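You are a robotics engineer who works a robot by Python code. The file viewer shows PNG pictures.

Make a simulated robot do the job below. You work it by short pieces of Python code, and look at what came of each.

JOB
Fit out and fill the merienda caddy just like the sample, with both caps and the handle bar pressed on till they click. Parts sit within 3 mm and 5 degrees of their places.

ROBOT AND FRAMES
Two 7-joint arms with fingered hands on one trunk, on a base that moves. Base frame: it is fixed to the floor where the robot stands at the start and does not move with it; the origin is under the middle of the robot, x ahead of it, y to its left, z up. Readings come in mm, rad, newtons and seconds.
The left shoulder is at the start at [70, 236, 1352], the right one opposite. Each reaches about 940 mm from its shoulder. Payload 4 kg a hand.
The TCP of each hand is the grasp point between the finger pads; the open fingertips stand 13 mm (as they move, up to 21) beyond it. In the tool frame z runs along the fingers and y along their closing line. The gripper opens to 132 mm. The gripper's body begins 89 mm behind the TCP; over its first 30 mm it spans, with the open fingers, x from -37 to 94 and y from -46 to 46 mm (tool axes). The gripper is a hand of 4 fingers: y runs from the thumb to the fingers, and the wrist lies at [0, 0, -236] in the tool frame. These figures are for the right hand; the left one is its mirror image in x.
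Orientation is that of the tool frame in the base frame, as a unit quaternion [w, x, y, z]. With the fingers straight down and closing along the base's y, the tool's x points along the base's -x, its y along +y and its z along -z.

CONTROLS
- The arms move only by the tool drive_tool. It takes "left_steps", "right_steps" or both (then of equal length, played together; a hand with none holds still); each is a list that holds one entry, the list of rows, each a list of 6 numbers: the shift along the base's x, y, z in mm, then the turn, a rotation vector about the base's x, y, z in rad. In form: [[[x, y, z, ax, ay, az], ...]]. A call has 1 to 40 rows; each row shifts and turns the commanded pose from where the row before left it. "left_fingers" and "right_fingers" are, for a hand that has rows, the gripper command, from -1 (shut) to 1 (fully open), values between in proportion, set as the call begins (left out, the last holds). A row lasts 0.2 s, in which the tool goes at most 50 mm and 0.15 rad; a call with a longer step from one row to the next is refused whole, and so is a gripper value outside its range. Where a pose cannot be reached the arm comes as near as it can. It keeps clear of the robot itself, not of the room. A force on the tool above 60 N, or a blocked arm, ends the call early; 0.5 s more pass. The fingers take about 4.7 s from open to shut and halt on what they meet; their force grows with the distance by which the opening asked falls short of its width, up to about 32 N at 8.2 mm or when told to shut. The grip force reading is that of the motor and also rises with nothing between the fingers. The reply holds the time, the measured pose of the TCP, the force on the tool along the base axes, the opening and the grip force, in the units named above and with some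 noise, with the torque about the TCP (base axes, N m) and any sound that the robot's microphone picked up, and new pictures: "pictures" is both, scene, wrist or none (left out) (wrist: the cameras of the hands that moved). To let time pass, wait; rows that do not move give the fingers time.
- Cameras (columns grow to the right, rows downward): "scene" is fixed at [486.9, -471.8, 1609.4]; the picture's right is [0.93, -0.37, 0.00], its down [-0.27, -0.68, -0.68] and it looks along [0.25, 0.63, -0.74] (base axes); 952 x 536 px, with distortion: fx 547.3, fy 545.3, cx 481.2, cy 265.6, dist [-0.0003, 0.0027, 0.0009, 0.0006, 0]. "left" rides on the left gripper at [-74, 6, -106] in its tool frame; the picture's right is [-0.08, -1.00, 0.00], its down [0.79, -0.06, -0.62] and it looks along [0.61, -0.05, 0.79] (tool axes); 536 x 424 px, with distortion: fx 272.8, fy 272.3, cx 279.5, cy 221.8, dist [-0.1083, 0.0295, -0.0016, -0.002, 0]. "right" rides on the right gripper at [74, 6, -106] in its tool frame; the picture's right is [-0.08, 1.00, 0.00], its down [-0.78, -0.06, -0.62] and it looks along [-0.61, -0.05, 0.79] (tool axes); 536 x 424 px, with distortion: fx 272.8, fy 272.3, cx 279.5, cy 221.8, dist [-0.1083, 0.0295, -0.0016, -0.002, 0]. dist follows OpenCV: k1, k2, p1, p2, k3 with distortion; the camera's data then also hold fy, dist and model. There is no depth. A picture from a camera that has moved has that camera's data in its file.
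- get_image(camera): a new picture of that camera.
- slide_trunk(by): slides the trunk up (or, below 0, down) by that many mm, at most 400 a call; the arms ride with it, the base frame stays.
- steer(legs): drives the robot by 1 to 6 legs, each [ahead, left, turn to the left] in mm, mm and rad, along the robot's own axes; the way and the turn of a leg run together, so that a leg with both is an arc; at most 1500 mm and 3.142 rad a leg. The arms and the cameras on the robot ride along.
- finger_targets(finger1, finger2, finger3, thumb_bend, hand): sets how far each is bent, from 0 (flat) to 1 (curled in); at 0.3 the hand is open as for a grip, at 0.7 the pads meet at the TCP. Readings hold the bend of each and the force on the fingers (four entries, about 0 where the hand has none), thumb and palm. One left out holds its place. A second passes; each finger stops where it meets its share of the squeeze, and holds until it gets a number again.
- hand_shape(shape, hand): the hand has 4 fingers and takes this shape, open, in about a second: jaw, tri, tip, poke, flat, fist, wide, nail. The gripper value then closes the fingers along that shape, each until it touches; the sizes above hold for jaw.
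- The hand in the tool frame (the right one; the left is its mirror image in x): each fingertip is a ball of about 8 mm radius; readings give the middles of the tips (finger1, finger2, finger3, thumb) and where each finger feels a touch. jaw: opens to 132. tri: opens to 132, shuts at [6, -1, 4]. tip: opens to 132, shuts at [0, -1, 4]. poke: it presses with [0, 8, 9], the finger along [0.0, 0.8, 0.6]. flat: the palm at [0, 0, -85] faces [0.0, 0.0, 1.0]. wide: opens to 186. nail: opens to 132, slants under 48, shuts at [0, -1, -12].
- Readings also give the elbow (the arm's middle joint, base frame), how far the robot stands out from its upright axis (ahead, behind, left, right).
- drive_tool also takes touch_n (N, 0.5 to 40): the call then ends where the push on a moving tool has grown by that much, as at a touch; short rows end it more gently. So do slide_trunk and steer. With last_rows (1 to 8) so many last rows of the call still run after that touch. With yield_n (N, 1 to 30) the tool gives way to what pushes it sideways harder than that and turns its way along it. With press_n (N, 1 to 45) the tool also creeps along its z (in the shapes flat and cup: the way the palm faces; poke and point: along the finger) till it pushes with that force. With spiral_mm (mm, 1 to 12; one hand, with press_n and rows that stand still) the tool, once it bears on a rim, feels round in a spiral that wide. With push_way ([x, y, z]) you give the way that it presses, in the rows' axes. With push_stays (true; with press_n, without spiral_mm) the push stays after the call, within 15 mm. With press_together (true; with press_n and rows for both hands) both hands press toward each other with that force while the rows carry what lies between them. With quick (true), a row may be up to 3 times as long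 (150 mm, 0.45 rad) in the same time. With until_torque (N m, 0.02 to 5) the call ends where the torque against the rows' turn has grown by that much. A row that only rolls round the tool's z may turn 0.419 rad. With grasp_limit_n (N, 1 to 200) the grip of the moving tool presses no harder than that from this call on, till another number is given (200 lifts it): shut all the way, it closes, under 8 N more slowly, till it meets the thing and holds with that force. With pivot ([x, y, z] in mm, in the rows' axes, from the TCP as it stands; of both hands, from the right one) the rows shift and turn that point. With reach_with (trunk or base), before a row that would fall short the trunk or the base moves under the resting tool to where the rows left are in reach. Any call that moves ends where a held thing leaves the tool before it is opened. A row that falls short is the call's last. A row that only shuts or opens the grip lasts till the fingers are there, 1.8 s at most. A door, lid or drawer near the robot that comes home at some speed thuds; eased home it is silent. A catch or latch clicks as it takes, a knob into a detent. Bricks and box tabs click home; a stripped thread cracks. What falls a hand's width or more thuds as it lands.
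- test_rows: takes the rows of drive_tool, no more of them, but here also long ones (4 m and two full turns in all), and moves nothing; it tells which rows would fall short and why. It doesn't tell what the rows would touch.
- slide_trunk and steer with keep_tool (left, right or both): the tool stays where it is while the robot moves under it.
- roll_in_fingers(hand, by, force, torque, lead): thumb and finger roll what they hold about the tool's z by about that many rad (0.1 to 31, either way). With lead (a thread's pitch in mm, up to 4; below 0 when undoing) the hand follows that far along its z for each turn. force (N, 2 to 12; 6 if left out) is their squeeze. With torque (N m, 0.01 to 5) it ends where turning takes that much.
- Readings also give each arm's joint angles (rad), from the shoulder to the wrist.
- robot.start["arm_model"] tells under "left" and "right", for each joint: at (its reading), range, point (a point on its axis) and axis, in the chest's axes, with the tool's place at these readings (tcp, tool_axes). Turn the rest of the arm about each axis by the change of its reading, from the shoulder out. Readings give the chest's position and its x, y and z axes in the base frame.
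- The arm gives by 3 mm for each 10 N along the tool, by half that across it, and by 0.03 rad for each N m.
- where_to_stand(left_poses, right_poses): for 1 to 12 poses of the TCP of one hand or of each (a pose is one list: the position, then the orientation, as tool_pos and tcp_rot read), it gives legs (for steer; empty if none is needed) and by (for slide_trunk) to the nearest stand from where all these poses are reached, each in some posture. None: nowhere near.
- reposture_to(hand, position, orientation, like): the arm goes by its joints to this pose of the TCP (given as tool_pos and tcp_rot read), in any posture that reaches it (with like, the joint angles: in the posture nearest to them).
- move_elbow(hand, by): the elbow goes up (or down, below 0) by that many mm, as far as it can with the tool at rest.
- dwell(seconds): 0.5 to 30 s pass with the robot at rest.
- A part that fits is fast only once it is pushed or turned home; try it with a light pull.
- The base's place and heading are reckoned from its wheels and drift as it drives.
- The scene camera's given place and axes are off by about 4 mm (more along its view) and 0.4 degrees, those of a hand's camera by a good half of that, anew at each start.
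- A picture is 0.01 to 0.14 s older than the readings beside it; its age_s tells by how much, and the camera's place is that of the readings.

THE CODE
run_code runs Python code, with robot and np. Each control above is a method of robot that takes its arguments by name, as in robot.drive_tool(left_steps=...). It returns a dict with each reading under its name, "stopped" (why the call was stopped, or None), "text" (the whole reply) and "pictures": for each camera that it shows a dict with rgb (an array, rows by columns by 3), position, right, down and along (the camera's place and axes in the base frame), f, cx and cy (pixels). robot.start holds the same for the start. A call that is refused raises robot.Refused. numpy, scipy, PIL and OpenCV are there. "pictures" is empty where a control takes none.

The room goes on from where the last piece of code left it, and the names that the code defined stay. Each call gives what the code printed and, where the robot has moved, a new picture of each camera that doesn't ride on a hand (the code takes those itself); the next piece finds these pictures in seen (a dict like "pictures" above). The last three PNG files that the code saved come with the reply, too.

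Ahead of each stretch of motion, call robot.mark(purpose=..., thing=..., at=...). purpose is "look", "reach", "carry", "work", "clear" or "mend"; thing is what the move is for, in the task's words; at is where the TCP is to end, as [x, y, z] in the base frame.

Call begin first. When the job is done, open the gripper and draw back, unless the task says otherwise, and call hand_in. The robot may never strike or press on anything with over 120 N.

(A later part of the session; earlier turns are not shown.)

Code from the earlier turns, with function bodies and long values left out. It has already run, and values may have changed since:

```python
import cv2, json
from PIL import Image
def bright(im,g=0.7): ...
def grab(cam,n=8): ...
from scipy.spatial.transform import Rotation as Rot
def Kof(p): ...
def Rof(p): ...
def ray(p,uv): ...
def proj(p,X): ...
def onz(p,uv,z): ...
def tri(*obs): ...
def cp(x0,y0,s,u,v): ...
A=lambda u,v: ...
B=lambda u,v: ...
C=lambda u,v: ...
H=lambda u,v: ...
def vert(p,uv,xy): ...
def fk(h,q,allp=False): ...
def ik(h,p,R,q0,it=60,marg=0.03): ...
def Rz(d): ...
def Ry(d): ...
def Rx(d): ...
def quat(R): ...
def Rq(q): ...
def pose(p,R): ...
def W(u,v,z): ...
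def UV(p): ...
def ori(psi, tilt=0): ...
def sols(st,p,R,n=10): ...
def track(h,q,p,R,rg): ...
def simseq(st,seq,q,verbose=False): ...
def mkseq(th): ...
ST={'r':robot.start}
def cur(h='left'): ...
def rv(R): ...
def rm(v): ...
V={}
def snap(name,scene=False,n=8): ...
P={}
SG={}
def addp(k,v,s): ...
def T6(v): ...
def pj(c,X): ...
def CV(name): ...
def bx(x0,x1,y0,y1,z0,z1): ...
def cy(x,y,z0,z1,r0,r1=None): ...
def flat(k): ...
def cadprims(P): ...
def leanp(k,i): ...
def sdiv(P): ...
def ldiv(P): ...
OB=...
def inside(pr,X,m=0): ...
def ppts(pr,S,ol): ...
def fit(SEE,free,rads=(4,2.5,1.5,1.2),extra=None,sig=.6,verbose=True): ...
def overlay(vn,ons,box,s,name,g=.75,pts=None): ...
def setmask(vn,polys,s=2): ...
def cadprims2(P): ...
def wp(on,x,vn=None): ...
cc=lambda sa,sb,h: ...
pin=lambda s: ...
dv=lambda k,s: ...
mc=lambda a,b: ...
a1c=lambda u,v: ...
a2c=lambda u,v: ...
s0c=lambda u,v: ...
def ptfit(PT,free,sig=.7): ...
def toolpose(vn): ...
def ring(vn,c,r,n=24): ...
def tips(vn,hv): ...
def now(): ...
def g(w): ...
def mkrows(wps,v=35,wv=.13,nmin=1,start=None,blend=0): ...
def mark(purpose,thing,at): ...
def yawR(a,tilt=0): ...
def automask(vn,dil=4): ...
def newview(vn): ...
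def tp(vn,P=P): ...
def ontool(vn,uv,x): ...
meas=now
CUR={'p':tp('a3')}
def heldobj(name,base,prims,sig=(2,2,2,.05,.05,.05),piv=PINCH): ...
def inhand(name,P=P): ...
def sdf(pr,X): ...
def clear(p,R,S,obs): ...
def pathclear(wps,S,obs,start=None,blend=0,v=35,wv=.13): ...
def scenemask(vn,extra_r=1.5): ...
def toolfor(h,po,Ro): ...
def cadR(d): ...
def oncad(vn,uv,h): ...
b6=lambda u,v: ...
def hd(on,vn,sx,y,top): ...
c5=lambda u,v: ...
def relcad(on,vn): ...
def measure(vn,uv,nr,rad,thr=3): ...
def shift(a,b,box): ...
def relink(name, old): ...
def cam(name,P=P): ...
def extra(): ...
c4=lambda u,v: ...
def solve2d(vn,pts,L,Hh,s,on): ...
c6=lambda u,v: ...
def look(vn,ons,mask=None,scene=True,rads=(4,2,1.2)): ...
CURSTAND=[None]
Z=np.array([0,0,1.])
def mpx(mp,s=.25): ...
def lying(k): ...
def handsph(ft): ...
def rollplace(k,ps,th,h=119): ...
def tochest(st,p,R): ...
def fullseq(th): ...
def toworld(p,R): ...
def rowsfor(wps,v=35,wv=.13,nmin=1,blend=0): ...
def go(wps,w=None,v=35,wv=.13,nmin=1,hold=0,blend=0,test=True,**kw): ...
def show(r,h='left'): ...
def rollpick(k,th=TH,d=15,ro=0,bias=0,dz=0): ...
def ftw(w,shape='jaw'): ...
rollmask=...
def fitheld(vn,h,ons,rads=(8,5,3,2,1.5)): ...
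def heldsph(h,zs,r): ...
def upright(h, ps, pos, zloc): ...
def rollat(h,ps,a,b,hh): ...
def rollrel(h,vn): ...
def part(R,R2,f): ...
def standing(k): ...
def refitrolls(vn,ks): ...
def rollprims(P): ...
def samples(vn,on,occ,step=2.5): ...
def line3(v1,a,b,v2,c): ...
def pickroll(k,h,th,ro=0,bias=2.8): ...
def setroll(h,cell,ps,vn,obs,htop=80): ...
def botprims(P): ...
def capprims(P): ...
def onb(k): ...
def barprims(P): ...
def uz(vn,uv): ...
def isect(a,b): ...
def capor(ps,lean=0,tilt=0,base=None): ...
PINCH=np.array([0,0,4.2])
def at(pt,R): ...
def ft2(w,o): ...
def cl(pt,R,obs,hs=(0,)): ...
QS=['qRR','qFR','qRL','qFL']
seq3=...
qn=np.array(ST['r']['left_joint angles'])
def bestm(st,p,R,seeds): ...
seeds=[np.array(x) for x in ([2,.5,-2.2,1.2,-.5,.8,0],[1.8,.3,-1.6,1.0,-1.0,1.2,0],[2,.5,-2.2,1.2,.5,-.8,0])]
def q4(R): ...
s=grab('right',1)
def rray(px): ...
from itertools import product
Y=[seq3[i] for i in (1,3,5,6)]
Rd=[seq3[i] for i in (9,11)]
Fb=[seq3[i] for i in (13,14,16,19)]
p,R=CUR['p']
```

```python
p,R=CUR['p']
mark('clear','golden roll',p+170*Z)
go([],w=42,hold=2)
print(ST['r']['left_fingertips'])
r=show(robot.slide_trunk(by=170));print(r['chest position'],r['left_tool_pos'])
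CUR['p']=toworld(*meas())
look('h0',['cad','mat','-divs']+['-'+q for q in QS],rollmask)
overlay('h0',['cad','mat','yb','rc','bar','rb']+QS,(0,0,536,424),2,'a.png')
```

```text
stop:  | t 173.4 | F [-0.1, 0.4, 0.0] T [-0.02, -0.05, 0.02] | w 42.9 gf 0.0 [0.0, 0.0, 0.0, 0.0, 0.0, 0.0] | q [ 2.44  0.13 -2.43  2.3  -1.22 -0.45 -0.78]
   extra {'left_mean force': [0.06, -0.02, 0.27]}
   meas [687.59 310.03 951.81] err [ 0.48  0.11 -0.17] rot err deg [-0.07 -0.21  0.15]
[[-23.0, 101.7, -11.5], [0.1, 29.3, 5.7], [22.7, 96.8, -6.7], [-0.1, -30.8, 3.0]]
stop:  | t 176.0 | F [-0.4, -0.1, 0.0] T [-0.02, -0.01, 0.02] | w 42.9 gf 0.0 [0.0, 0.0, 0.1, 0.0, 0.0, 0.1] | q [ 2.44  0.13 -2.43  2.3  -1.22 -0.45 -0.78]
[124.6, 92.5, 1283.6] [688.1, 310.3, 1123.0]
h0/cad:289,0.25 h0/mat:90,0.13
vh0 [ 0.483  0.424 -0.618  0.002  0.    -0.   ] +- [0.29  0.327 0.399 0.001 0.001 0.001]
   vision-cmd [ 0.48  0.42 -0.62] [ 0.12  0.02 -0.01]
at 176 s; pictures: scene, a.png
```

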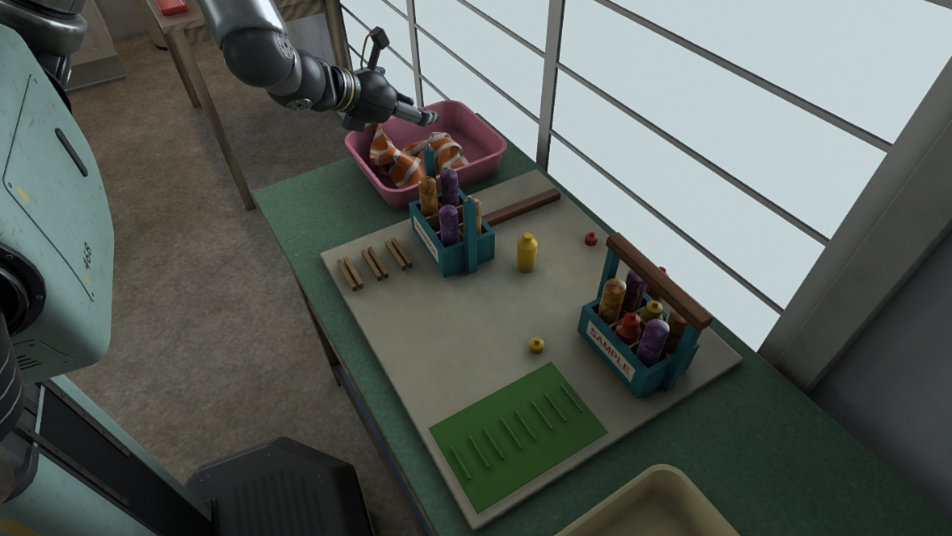

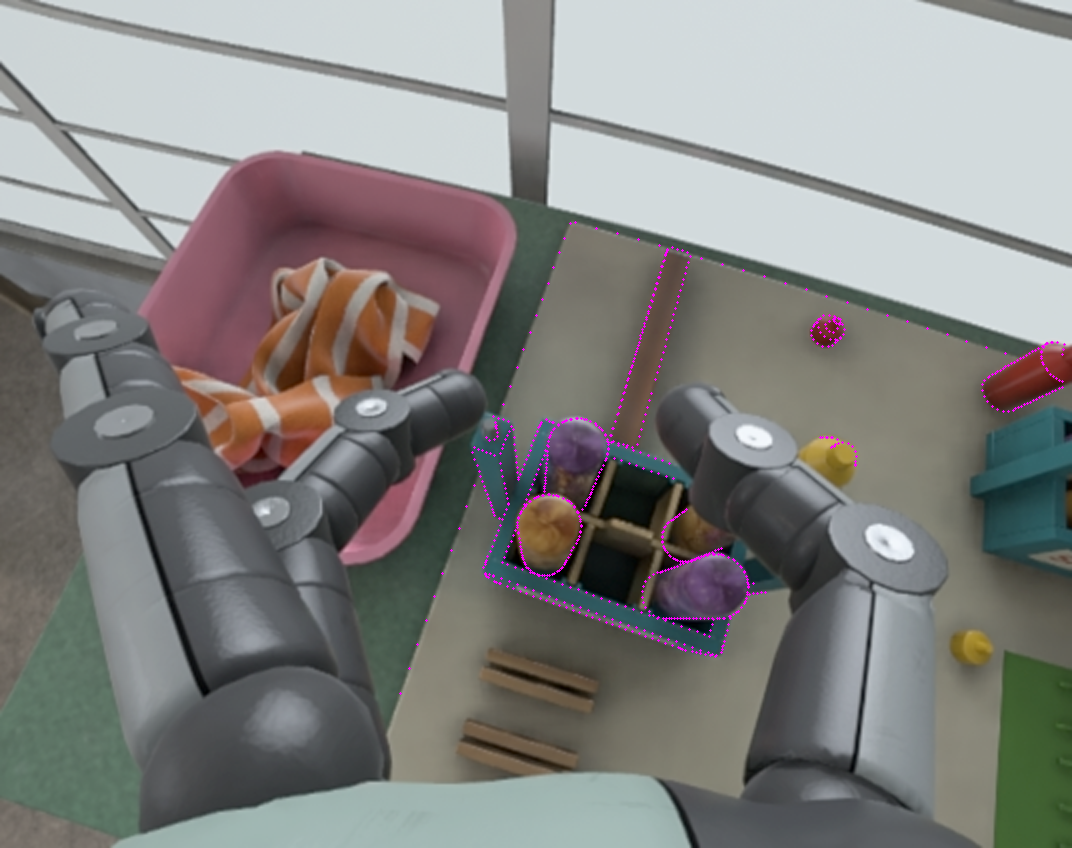

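```python
mark('reach','yellow cap',[*P['yc'],846])
r=show(robot.steer(legs=[[0,0,-0.35]]));print(r['robot x, y, heading'],r['chest position'],r['left_tool_pos'])
def newstand(name,vn,ons,mask):
    addp(name,P[CURSTAND[0]],[8,8,1,.001,.001,.01]);CURSTAND[0]=name
    snap(vn,True);newview(vn);V[vn]['stand']=name
    m=V[vn]['mask'].copy();setmask(vn,mask);V[vn]['mask']|=m
    fit({vn:ons},[name,'v'+vn],rads=(8,5,3,2,1.2));CUR['p']=tp(vn);scenemask(vn)
newstand('st3','h1v',['cad','mat','smp','yb','bar','-smpin','-divs']+QS,rollmask)
overlay('h1v',['cad','mat','yb','rc','bar','rb','smp','yc','-smpin']+QS,(0,0,536,424),2,'a.png')
```

```text
stop:  | t 177.3 | F [-0.4, 0.8, -0.6] T [-0.03, -0.04, 0.01] | w 42.9 gf 0.0 [0.0, 0.1, 0.1, 0.0, 0.0, 0.1] | q [ 2.44  0.13 -2.43  2.3  -1.22 -0.45 -0.78]
[120.6, 94.1, -0.334] [121.9, 91.6, 1283.3] [727.6, 101.4, 1123.1]
h1v/cad:132,0.26 h1v/mat:82,0.54 h1v/smp:288,0.16 h1v/yb:41,0.29 h1v/bar:83,0.14
st3 [-1.53  -1.918 -0.314  0.    -0.     0.001] +- [1.091 1.049 0.728 0.001 0.001 0.002]
vh1v [-0.018 -0.026  0.116  0.001 -0.    -0.   ] +- [0.992 0.992 0.728 0.001 0.001 0.002]
at 177 s; pictures: scene, a.png
```

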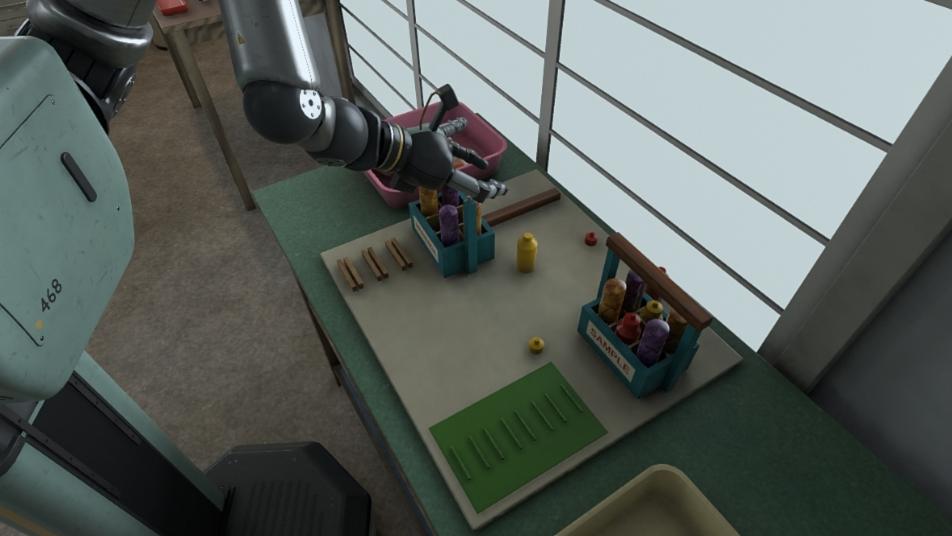

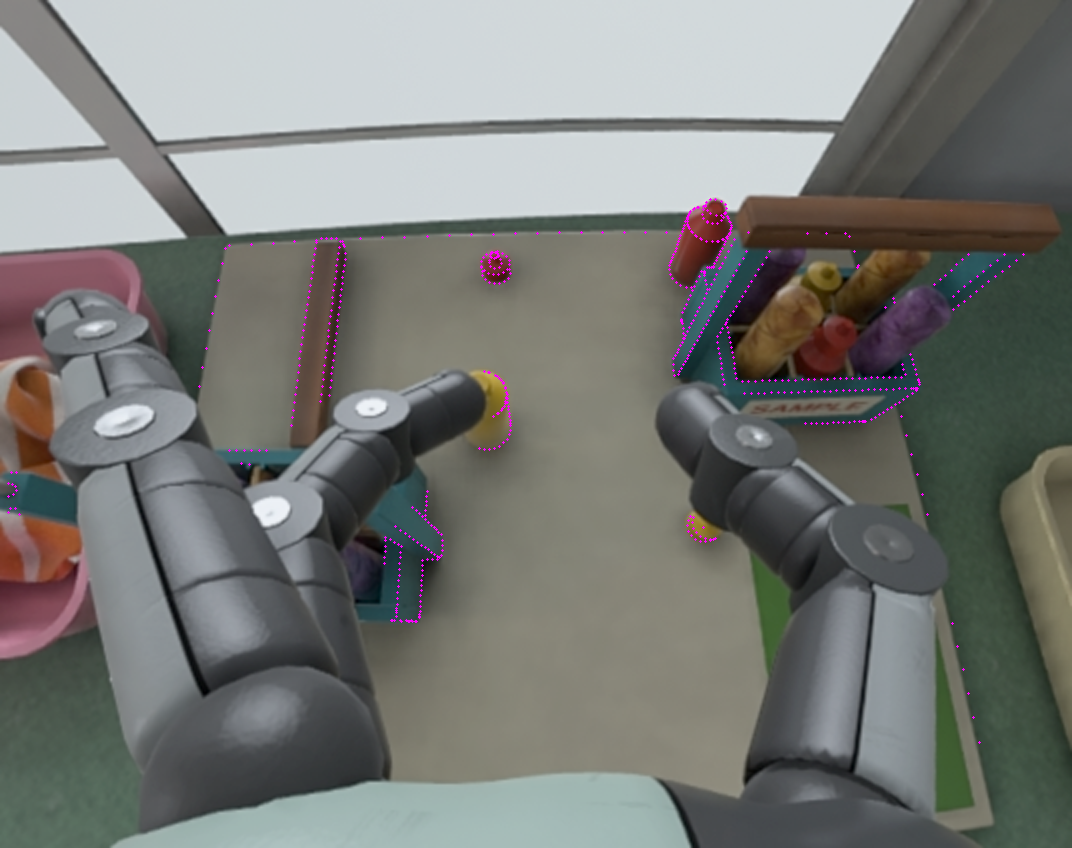

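```python
zb=float(P['zb'][0])
Ry_=capor(90,1.5)
p,R=CUR['p']
tgt=at([*P['yc'],zb+50],Ry_)
wps=[(tgt[0]+np.array([-5,15,75.]),part(R,Ry_,.9)),tgt]
So=handsph(ft2(42,(102,-11)))
print(pathclear(wps,So,['cad','smp','smpin','yb','yc','table']+QS,blend=2))
go(wps,blend=2)
look('y1',['mat','smp','yc','-smpin'],rollmask)
overlay('y1',['mat','smp','yc','-smpin'],(0,0,536,424),2,'a.png')
overlay('y1',['yc'],(230,120,350,240),7,'b.png')
```

```text
(27.7, 'thumb', 'yc', 1, 15)
stop:  | t 181.7 | F [-0.9, 0.0, -0.4] T [-0.03, 0.03, 0.01] | w 42.9 gf 0.1 [0.1, 0.0, 0.0, 0.1, 0.0, 0.0] | q [ 1.68  0.12 -2.19  1.02 -1.09  0.41 -0.1 ]
   meas [765.02 -20.23 882.93] err [-1.41  0.07 -2.7 ] rot err deg [ 0.15 -0.18  0.25]
y1/mat:18,1.31 y1/smp:236,0.39 y1/yc:110,0.35
vy1 [ 2.54   0.231  0.265 -0.     0.004  0.004] +- [0.093 0.137 0.217 0.002 0.001 0.001]
   vision-cmd [ 1.72  0.75 -1.81] [0.14 0.03 0.51]
at 182 s; pictures: scene, a.png, b.png
```

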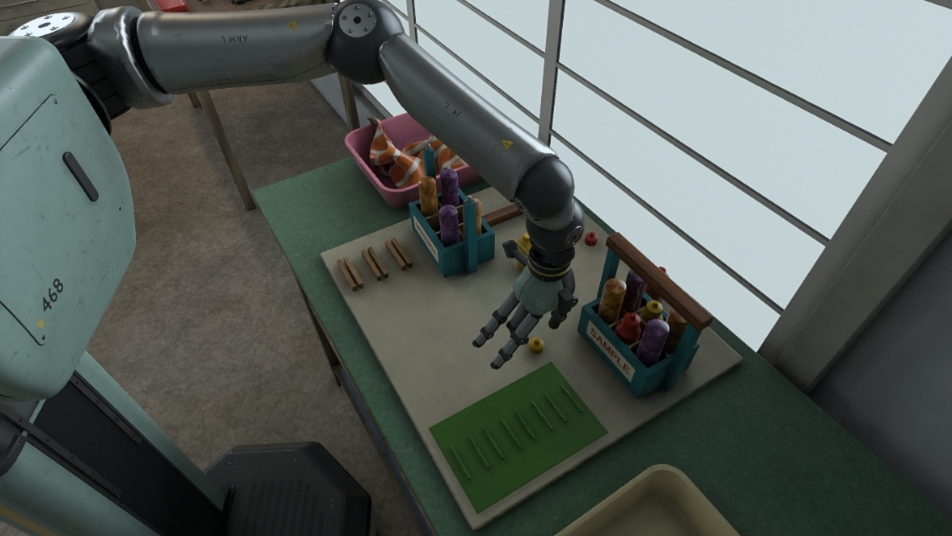

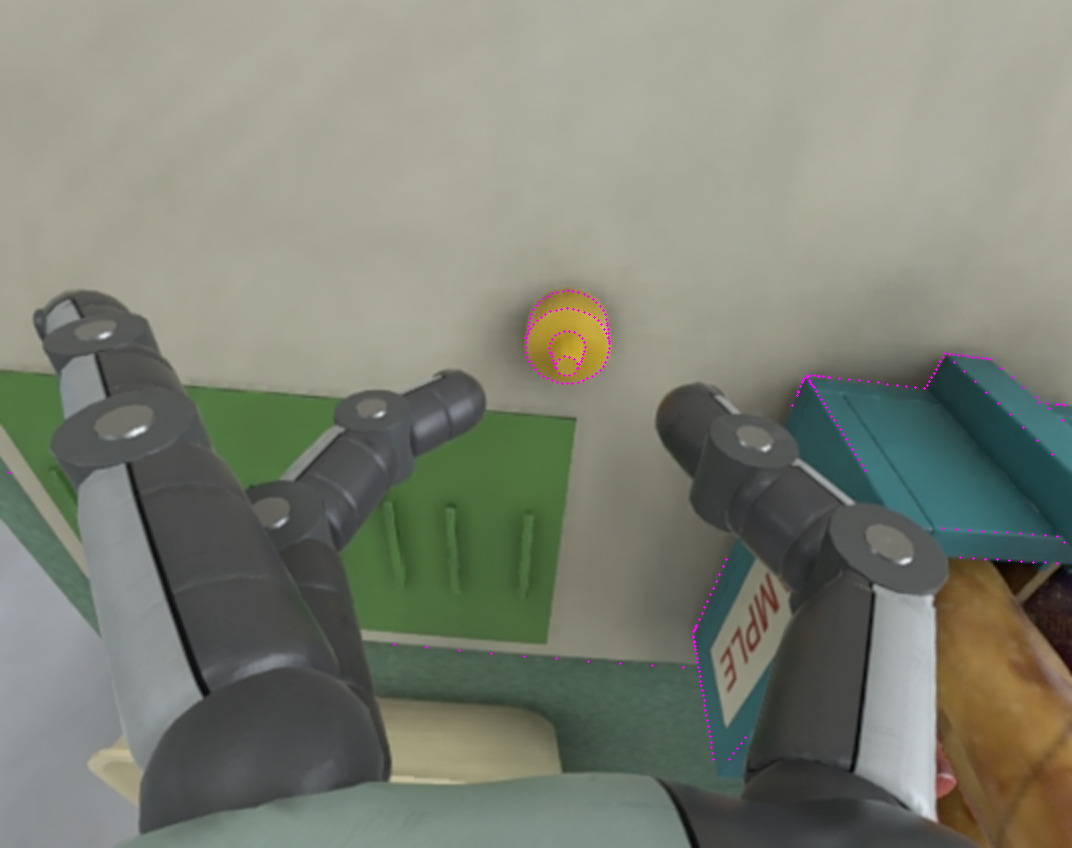

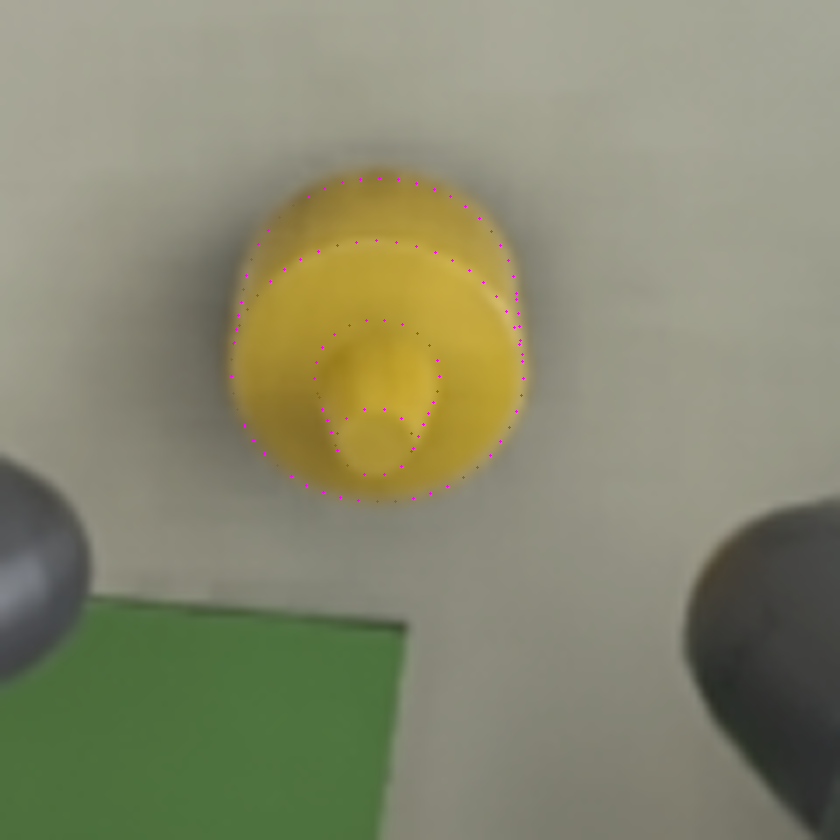

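```python
addp('cap2',[12.7,14,17,4.5,3,25],[1,2,3,1,1,2])
def capprims(P): r,h,h2,r1,r2,hn=P['cap2'];return [cy(0,0,0,h,r),cy(0,0,h,h2,r,r1),cy(0,0,h2,hn,r1,r2)]
for k in ('yc','rc'):OB[k]=(OB[k][0],capprims)
print(SG['yc'],SG['smp'],SG['yb'],SG['rb'],SG['rc'])
fit({'y1':['smp','yc','-smpin'],'Sh1v':['yc'],'Sh0':['yc'],'h1v':['yc'],'h0':['yc']},['vy1','yc','cap2'],rads=(3,2,1.5,1.2))
overlay('y1',['yc'],(245,130,325,210),10,'b.png')
overlay('Sh0',['yc'],(516,326,556,366),20,'a.png')
CUR['p']=tp('y1');print(CUR['p'][0]+CUR['p'][1]@PINCH-[*P['yc'],zb])
```

```text
[3. 3.] [5.   5.   0.03] [3. 3.] [3. 3.] [3. 3.]
y1/smp:232,0.16 y1/yc:171,0.18 Sh1v/yc:69,0.16 Sh0/yc:69,0.14 h1v/yc:25,0.15 h0/yc:62,0.17
vy1 [ 3.047  0.608 -1.33   0.001  0.    -0.   ] +- [0.128 0.119 0.248 0.001 0.002 0.001]
yc [766.87  -19.234] +- [0.103 0.108]
cap2 [12.428 12.544 14.911  4.941  3.016 23.996] +- [0.043 0.194 0.447 0.106 0.126 0.346]
[ 1.69  0.04 46.6 ]
at 182 s; pictures: b.png, a.png
```

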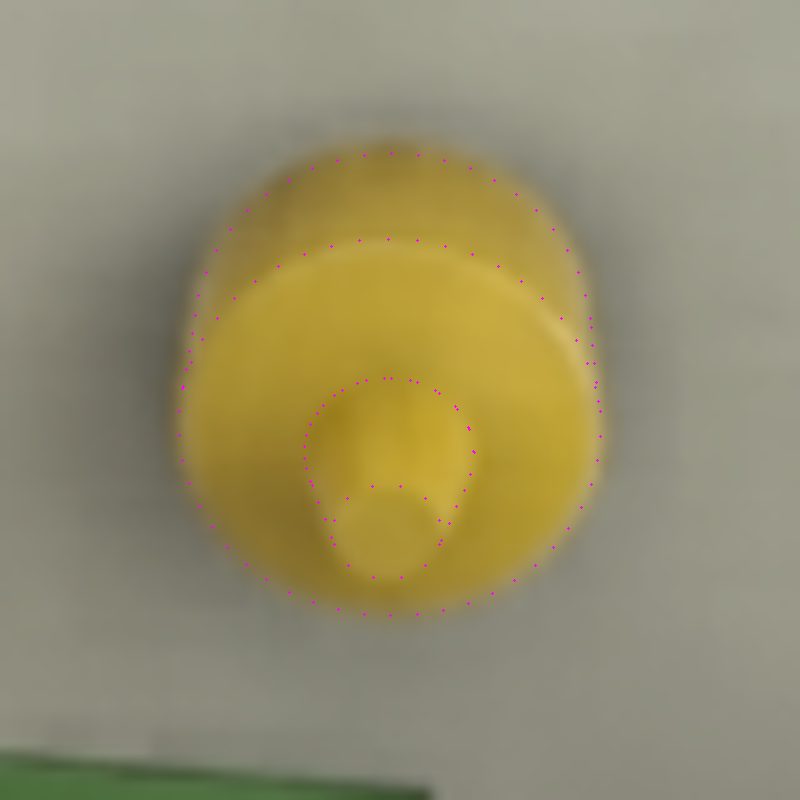

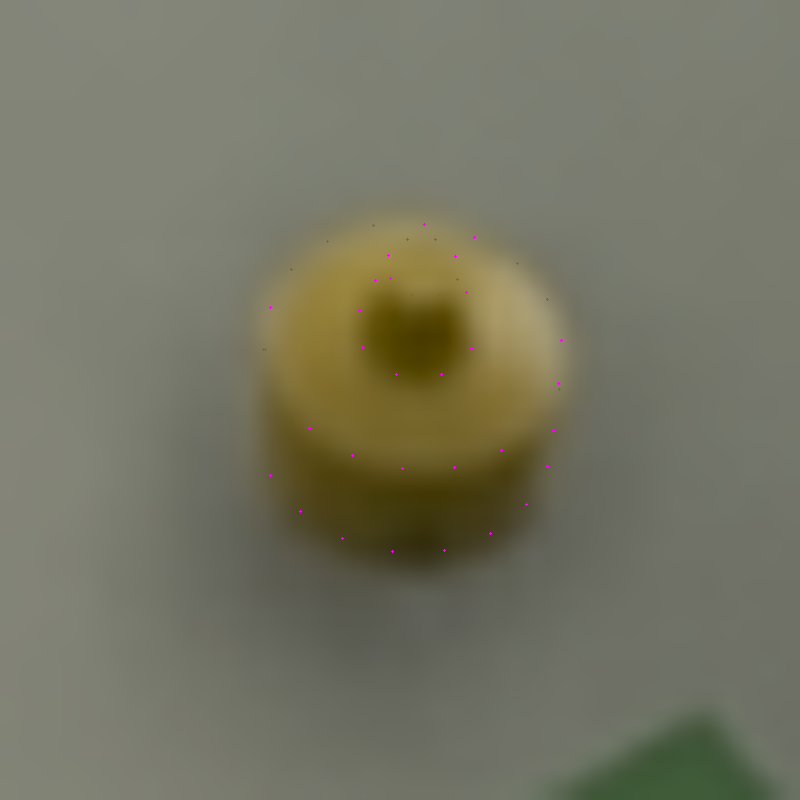

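```python
go([at([*P['yc'],zb+15],Ry_)],w=38,v=14)
look('y2',['smp','yc','-smpin'],rollmask)
print(CUR['p'][0]+CUR['p'][1]@PINCH-[*P['yc'],zb],ST['r']['left_fingertips'])
overlay('y2',['yc','smp'],(180,130,400,290),5,'b.png',pts=[CUR['p'][0]+CUR['p'][1]@np.array(f) for f in ST['r']['left_fingertips']])
```

```text
stop:  | t 182.8 | F [0.6, -1.0, 0.5] T [-0.01, 0.01, -0.01] | w 35.7 gf 0.0 [0.0, 0.1, 0.0, 0.1, 0.0, 0.0] | q [ 1.62  0.11 -2.19  0.98 -1.05  0.39 -0.11]
   meas [762.59 -20.6  852.21] err [-4.39 -1.38  1.57] rot err deg [-0.2   0.11  0.23]
y2/smp:197,0.27 y2/yc:175,0.22
vy2 [3.037 1.558 0.21  0.002 0.001 0.   ] +- [0.049 0.079 0.121 0.001 0.001 0.001]
   vision-cmd [-1.1  -0.46  1.4 ] [-0.1   0.2   0.24]
[-1.11 -0.47 16.4 ] [[-22.8, 99.6, -8.3], [0.5, 25.9, 5.7], [22.7, 101.6, -11.5], [0.5, -27.0, 4.0]]
at 183 s; pictures: scene, b.png
```

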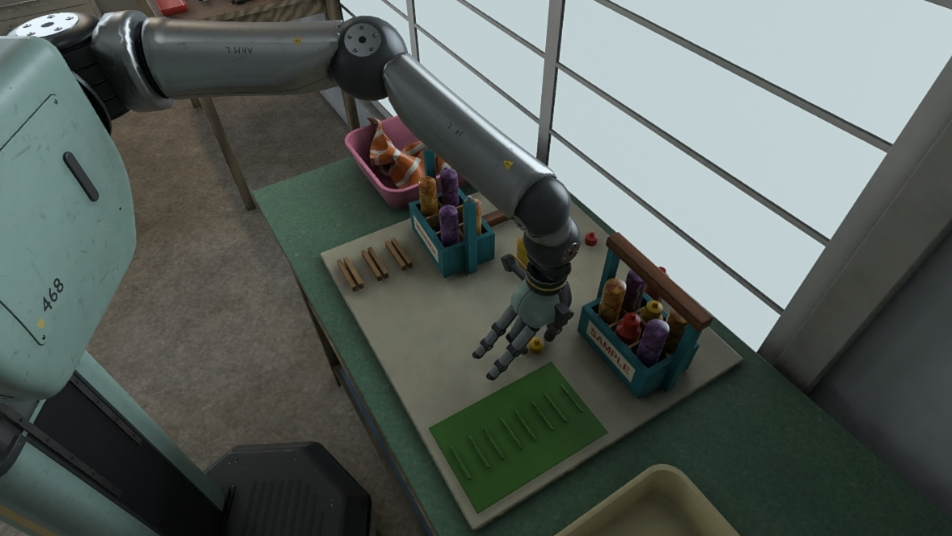

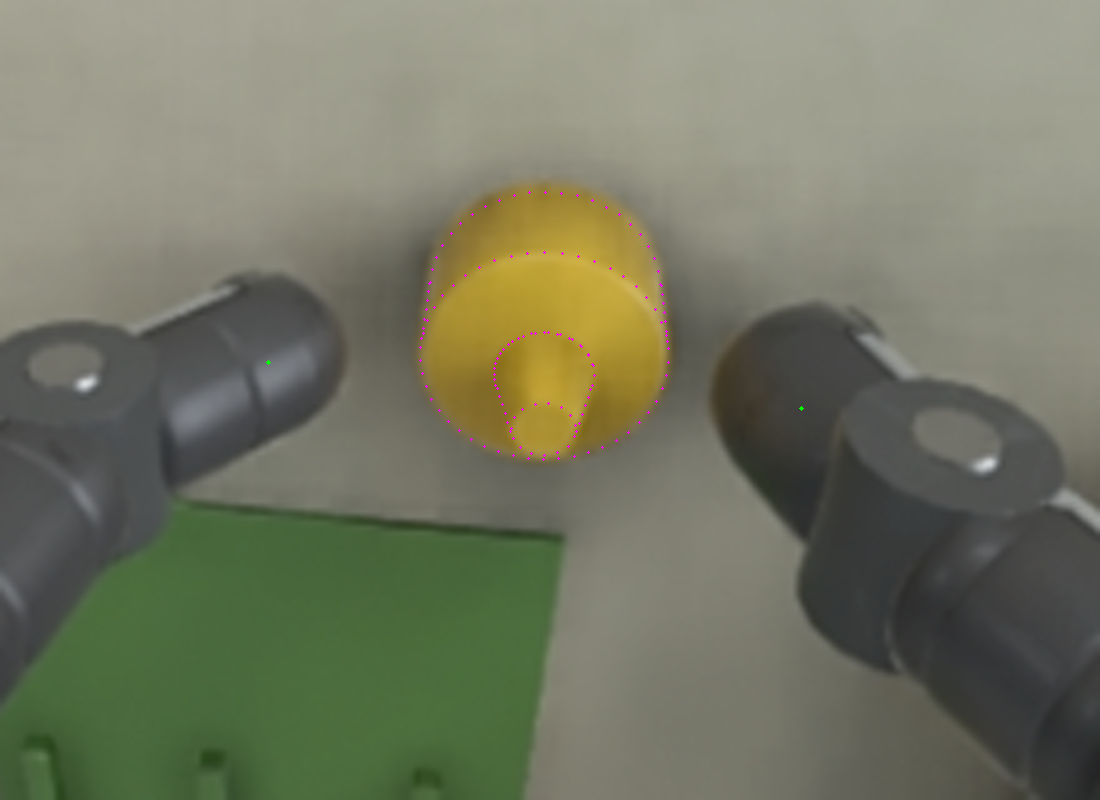

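```python
fit({'y1':['smp','yc','-smpin'],'y2':['smp','yc','-smpin'],'Sh1v':['yc'],'Sh0':['yc']},['vy1','vy2','yc','cap2'],rads=(3,2,1.5,1.2))
CUR['p']=tp('y2');print(CUR['p'][0]+CUR['p'][1]@PINCH-[*P['yc'],zb])
go([at([*P['yc'],zb+8.0],Ry_)],v=2,touch_n=2)
look('y3',['smp','yc','-smpin'],rollmask)
print(CUR['p'][0]+CUR['p'][1]@PINCH-[*P['yc'],zb],ST['r']['left_fingertips'],ST['r']['left_touch'])
overlay('y3',['yc','smp'],(180,130,400,290),5,'b.png',pts=[CUR['p'][0]+CUR['p'][1]@np.array(f) for f in ST['r']['left_fingertips']])
```

```text
y1/smp:230,0.16 y1/yc:170,0.16 y2/smp:197,0.26 y2/yc:177,0.16 Sh1v/yc:69,0.18 Sh0/yc:69,0.16
vy1 [ 2.944  0.619 -1.193  0.001  0.     0.   ] +- [0.129 0.12  0.227 0.001 0.001 0.001]
vy2 [2.96  1.53  0.32  0.001 0.002 0.001] +- [0.114 0.104 0.154 0.001 0.001 0.001]
yc [766.774 -19.261] +- [0.101 0.1  ]
cap2 [12.409 12.617 14.973  4.951  3.001 24.332] +- [0.033 0.173 0.281 0.075 0.074 0.234]
[-1.1  -0.47 16.51]
stop: stopped in row 5 (left hand): the force on the tool changed by as much as was asked; the commanded pose now lies on the row's line, as far along as the tool got | t 184.4 | F [0.4, -0.3, 0.5] T [0.01, 0.0, 0.0] | w 38.2 gf 0.0 [0.1, 0.0, 0.0, 0.1, 0.2, 0.0] | q [ 1.6   0.1  -2.2   0.96 -1.04  0.4  -0.13]
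   meas [763.98 -20.12 846.71] err [-2.91 -0.87  3.07] rot err deg [-0.08 -0.04 -0.34]
y3/smp:186,0.30 y3/yc:180,0.14
vy3 [3.557 0.707 0.244 0.001 0.003 0.002] +- [0.044 0.073 0.101 0.001 0.001 0.001]
   vision-cmd [ 3.6   0.76 -0.84] [0.07 0.16 0.13]
Traceback (most recent call last):
  File "code98", line 5, in <module>
    print(CUR['p'][0]+CUR['p'][1]@PINCH-[*P['yc'],zb],ST['r']['left_fingertips'],ST['r']['left_touch'])
                                                                                 ~~~~~~~^^^^^^^^^^^^^^
KeyError: 'left_touch'
at 184 s; pictures: scene
```

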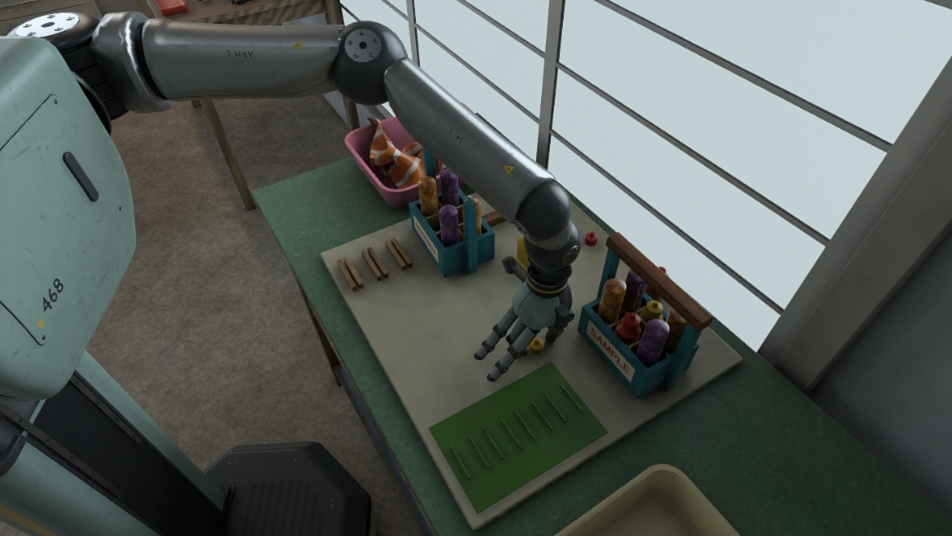

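```python
d=CUR['p'][0]+CUR['p'][1]@PINCH-[*P['yc'],zb];print(d,CUR['p'][1].T@d,ST['r']['left_fingertips'])
overlay('y3',['yc','smp'],(180,130,400,290),5,'b.png',pts=[CUR['p'][0]+CUR['p'][1]@np.array(f) for f in ST['r']['left_fingertips']]+[[*P['yc'],zb+10]])
```

```text
[ 0.68 -0.12 10.23] [  0.22  -0.37 -10.25] [[-23.1, 97.2, -7.6], [-0.8, 26.6, 5.3], [22.7, 101.6, -11.5], [0.3, -27.7, 2.8]]
at 184 s; pictures: b.png
```

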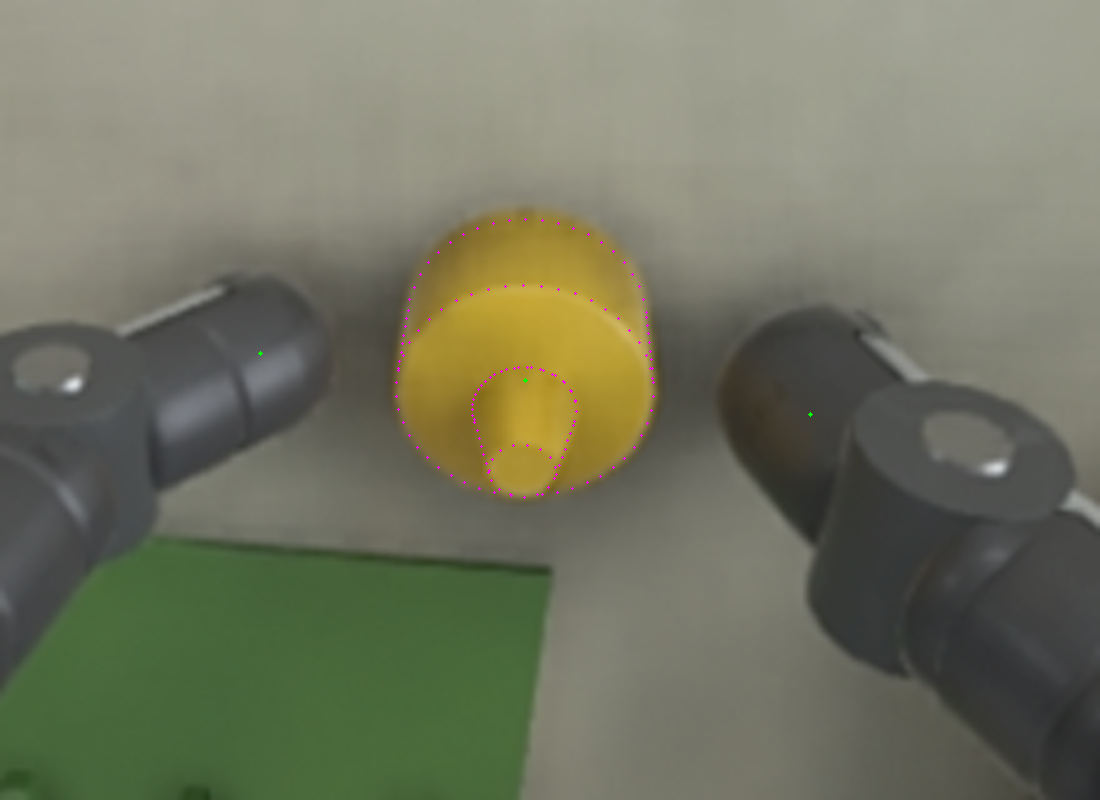

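```python
go([],w=0,hold=2,grasp_limit_n=24)
print(ST['r']['left_fingertips'],ST['r'].get('left_touch'))
snap('y4',True);newview('y4');V['y4']['stand']=CURSTAND[0]
Image.fromarray(cv2.resize(bright(V['y4']['rgb'],.75),None,fx=2,fy=2,interpolation=cv2.INTER_CUBIC)).save('a.png')
P['vy4']=P['vy3'].copy()
overlay('y4',['yc','smp'],(180,130,400,290),5,'b.png')
```

```text
stop:  | t 187.1 | F [0.4, 0.3, -0.2] T [-0.03, -0.03, 0.0] | w 21.8 gf 23.6 [0.1, 22.2, 0.1, 0.0, 22.2, 0.1] | q [ 1.6   0.1  -2.2   0.96 -1.05  0.4  -0.13]
   extra {'left_mean force': [0.0, 0.07, 0.11], 'left_touch': [None, [0.5, 12.0, 3.8], None, [0.3, -12.8, 2.3]]}
   meas [763.76 -19.79 846.82] err [-3.81 -0.43  0.95] rot err deg [-0.1  -0.1  -0.13]
[[-23.0, 86.7, 0.0], [0.2, 16.2, 4.2], [22.5, 79.9, 2.9], [0.0, -18.1, 3.2]] [None, [0.5, 12.0, 3.8], None, [0.3, -12.8, 2.3]]
at 187 s; pictures: scene, a.png, b.png
```

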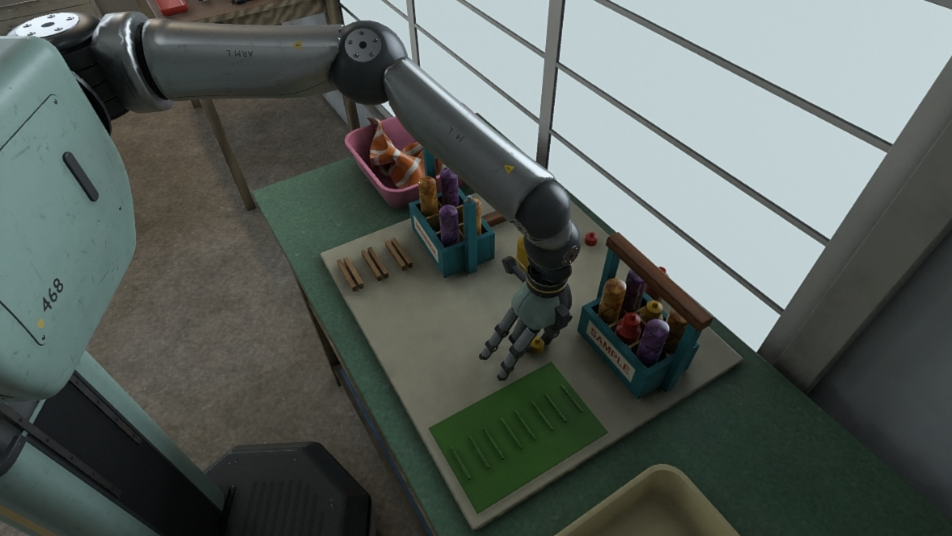

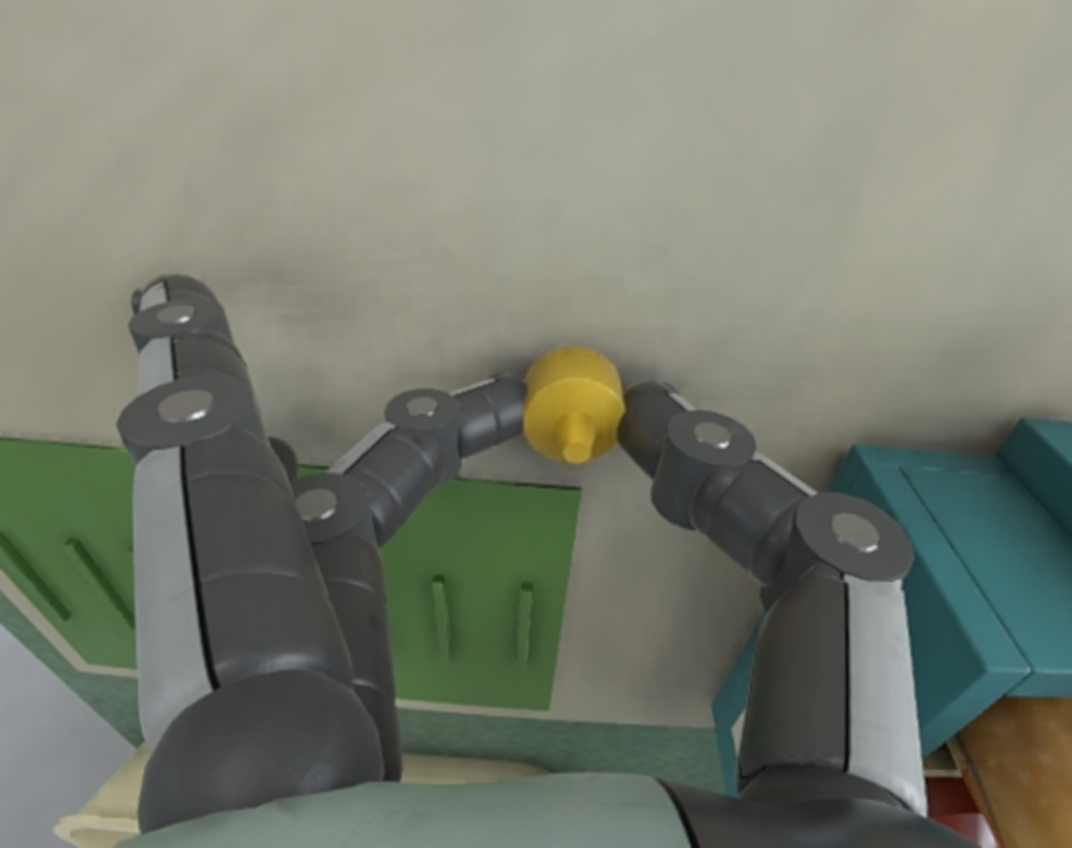

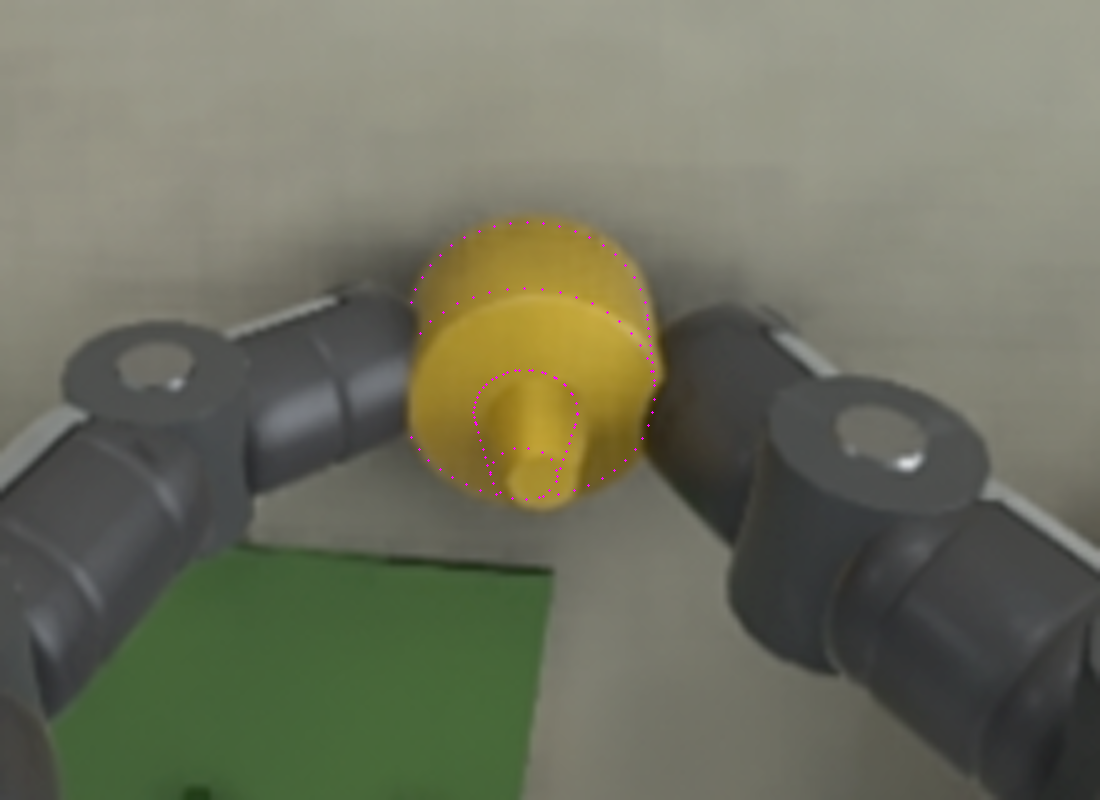

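```python
capmask=[[(531,372),(490,366),(385,390),(290,470),(255,400),(215,270),(125,270),(110,420),(115,800),(410,800),(395,550),(470,470),(531,440)],[(614,385),(660,372),(760,420),(920,530),(935,800),(730,800),(755,600),(645,510),(612,440)]]
def remask(vn,mask): automask(vn);m=V[vn]['mask'].copy();setmask(vn,mask);V[vn]['mask']|=m
remask('y4',capmask);scenemask('y4')
fit({'y4':['smp','-smpin']},['vy4'],rads=(3,2,1.2))
t,R=tp('y3');heldobj('hy',(R.T@(np.array([*P['yc'],zb])-t),R.T),capprims,sig=(2,2,2,.08,.08,.001))
fit({'y4':['hy']},['hy'],rads=(5,3,2,1.2))
a,Ra=inhand('hy');print(a,Ra[:,2],np.degrees(P['hy'][3:]))
overlay('y4',['hy'],(245,160,330,245),10,'b.png')
```

```text
y4/smp:200,0.27
vy4 [2.99  0.979 0.428 0.001 0.001 0.003] +- [0.219 0.159 0.159 0.001 0.002 0.001]
y4/hy:107,0.13
hy [ 0.176 -0.979 -1.233 -0.056  0.005 -0.   ] +- [0.355 0.109 0.464 0.01  0.009 0.001]
[ 0.   -0.06 13.17] [-0.01 -0.03 -1.  ] [-3.21  0.29 -0.  ]
at 187 s; pictures: b.png
```

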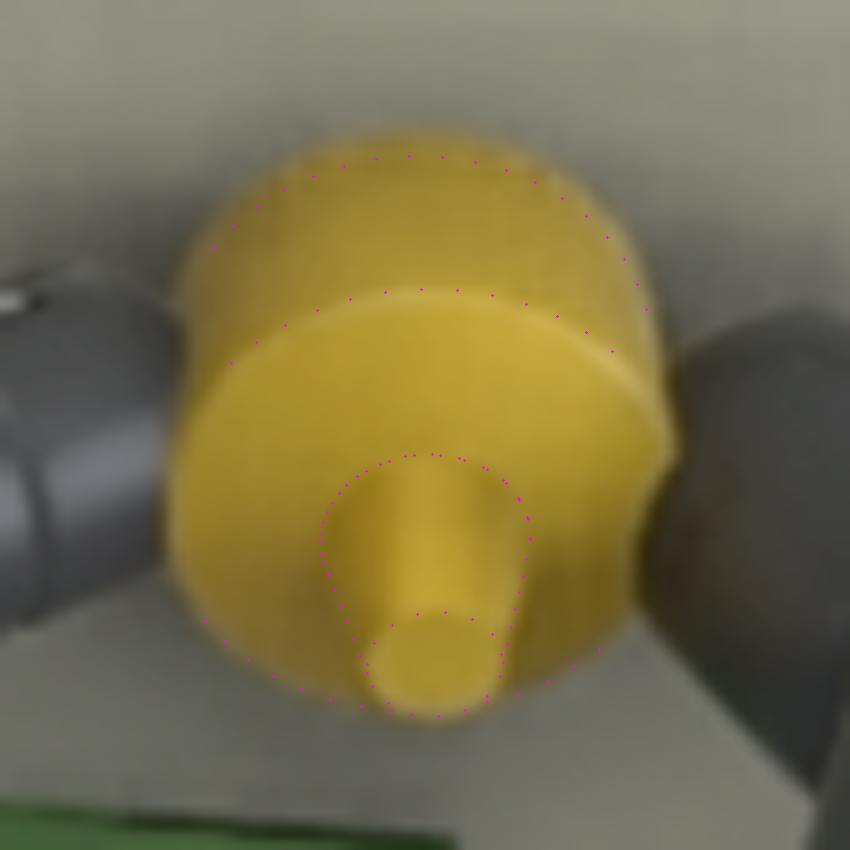

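```python
addp('cap2',[12.5,15,17.5,5,3,27],[1,2,3,1,1,2])
for k in ('vy1','vy2','vy3'):P[k][2]+=1.0;P[k][1]+=.7;SG[k][:3]=3
fit({'y1':['yc'],'y2':['yc'],'y3':['yc']},['vy1','vy2','vy3'],rads=(4,3,2),verbose=False)
fit({'y1':['yc'],'y2':['yc'],'y3':['yc'],'Sh1v':['yc'],'Sh0':['yc']},['vy1','vy2','vy3','yc','cap2'],rads=(3,2,1.5,1.2))
overlay('y3',['yc'],(245,160,330,245),10,'a.png')
fit({'y1':['smp','yc','-smpin'],'y2':['smp','yc','-smpin'],'y3':['smp','yc','-smpin'],'Sh1v':['yc'],'Sh0':['yc']},['vy1','vy2','vy3','yc','cap2'],rads=(2,1.5,1.2))
overlay('y3',['yc'],(245,160,330,245),10,'b.png')
overlay('Sh0',['yc'],(516,326,556,366),20,'c.png')
t,R=tp('y3');print(t+R@PINCH-[*P['yc'],zb])
```

```text
y1/yc:173,0.12 y2/yc:184,0.13 y3/yc:195,0.11 Sh1v/yc:69,0.11 Sh0/yc:69,0.11
vy1 [ 2.236 -1.248 -0.061 -0.    -0.     0.   ] +- [0.233 0.561 1.177 0.002 0.002 0.002]
vy2 [ 2.246 -0.288  1.816 -0.    -0.001  0.   ] +- [0.232 0.551 0.95  0.002 0.002 0.002]
vy3 [ 2.882 -1.277  1.552  0.    -0.     0.   ] +- [0.219 0.546 0.895 0.002 0.002 0.002]
yc [765.971 -20.701] +- [0.161 0.183]
cap2 [12.329 14.713 17.126  4.942  2.97  26.198] +- [0.089 0.184 0.262 0.068 0.062 0.265]
y1/smp:185,0.23 y1/yc:173,0.15 y2/smp:134,0.39 y2/yc:180,0.17 y3/smp:136,0.48 y3/yc:195,0.15 Sh1v/yc:68,0.30 Sh0/yc:68,0.31
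vy1 [ 2.673  0.08  -0.375  0.002  0.002  0.004] +- [0.14  0.139 0.238 0.002 0.002 0.001]
vy2 [2.76  0.661 0.745 0.    0.002 0.004] +- [0.126 0.143 0.142 0.002 0.001 0.001]
vy3 [ 3.384 -0.345  0.48  -0.     0.001  0.005] +- [0.123 0.146 0.134 0.002 0.002 0.001]
yc [766.384 -19.505] +- [0.11  0.124]
cap2 [12.331 13.994 16.422  4.947  2.973 25.495] +- [0.03  0.158 0.238 0.059 0.058 0.189]
[ 0.91 -0.93 10.47]
at 187 s; pictures: a.png, b.png, c.png
```

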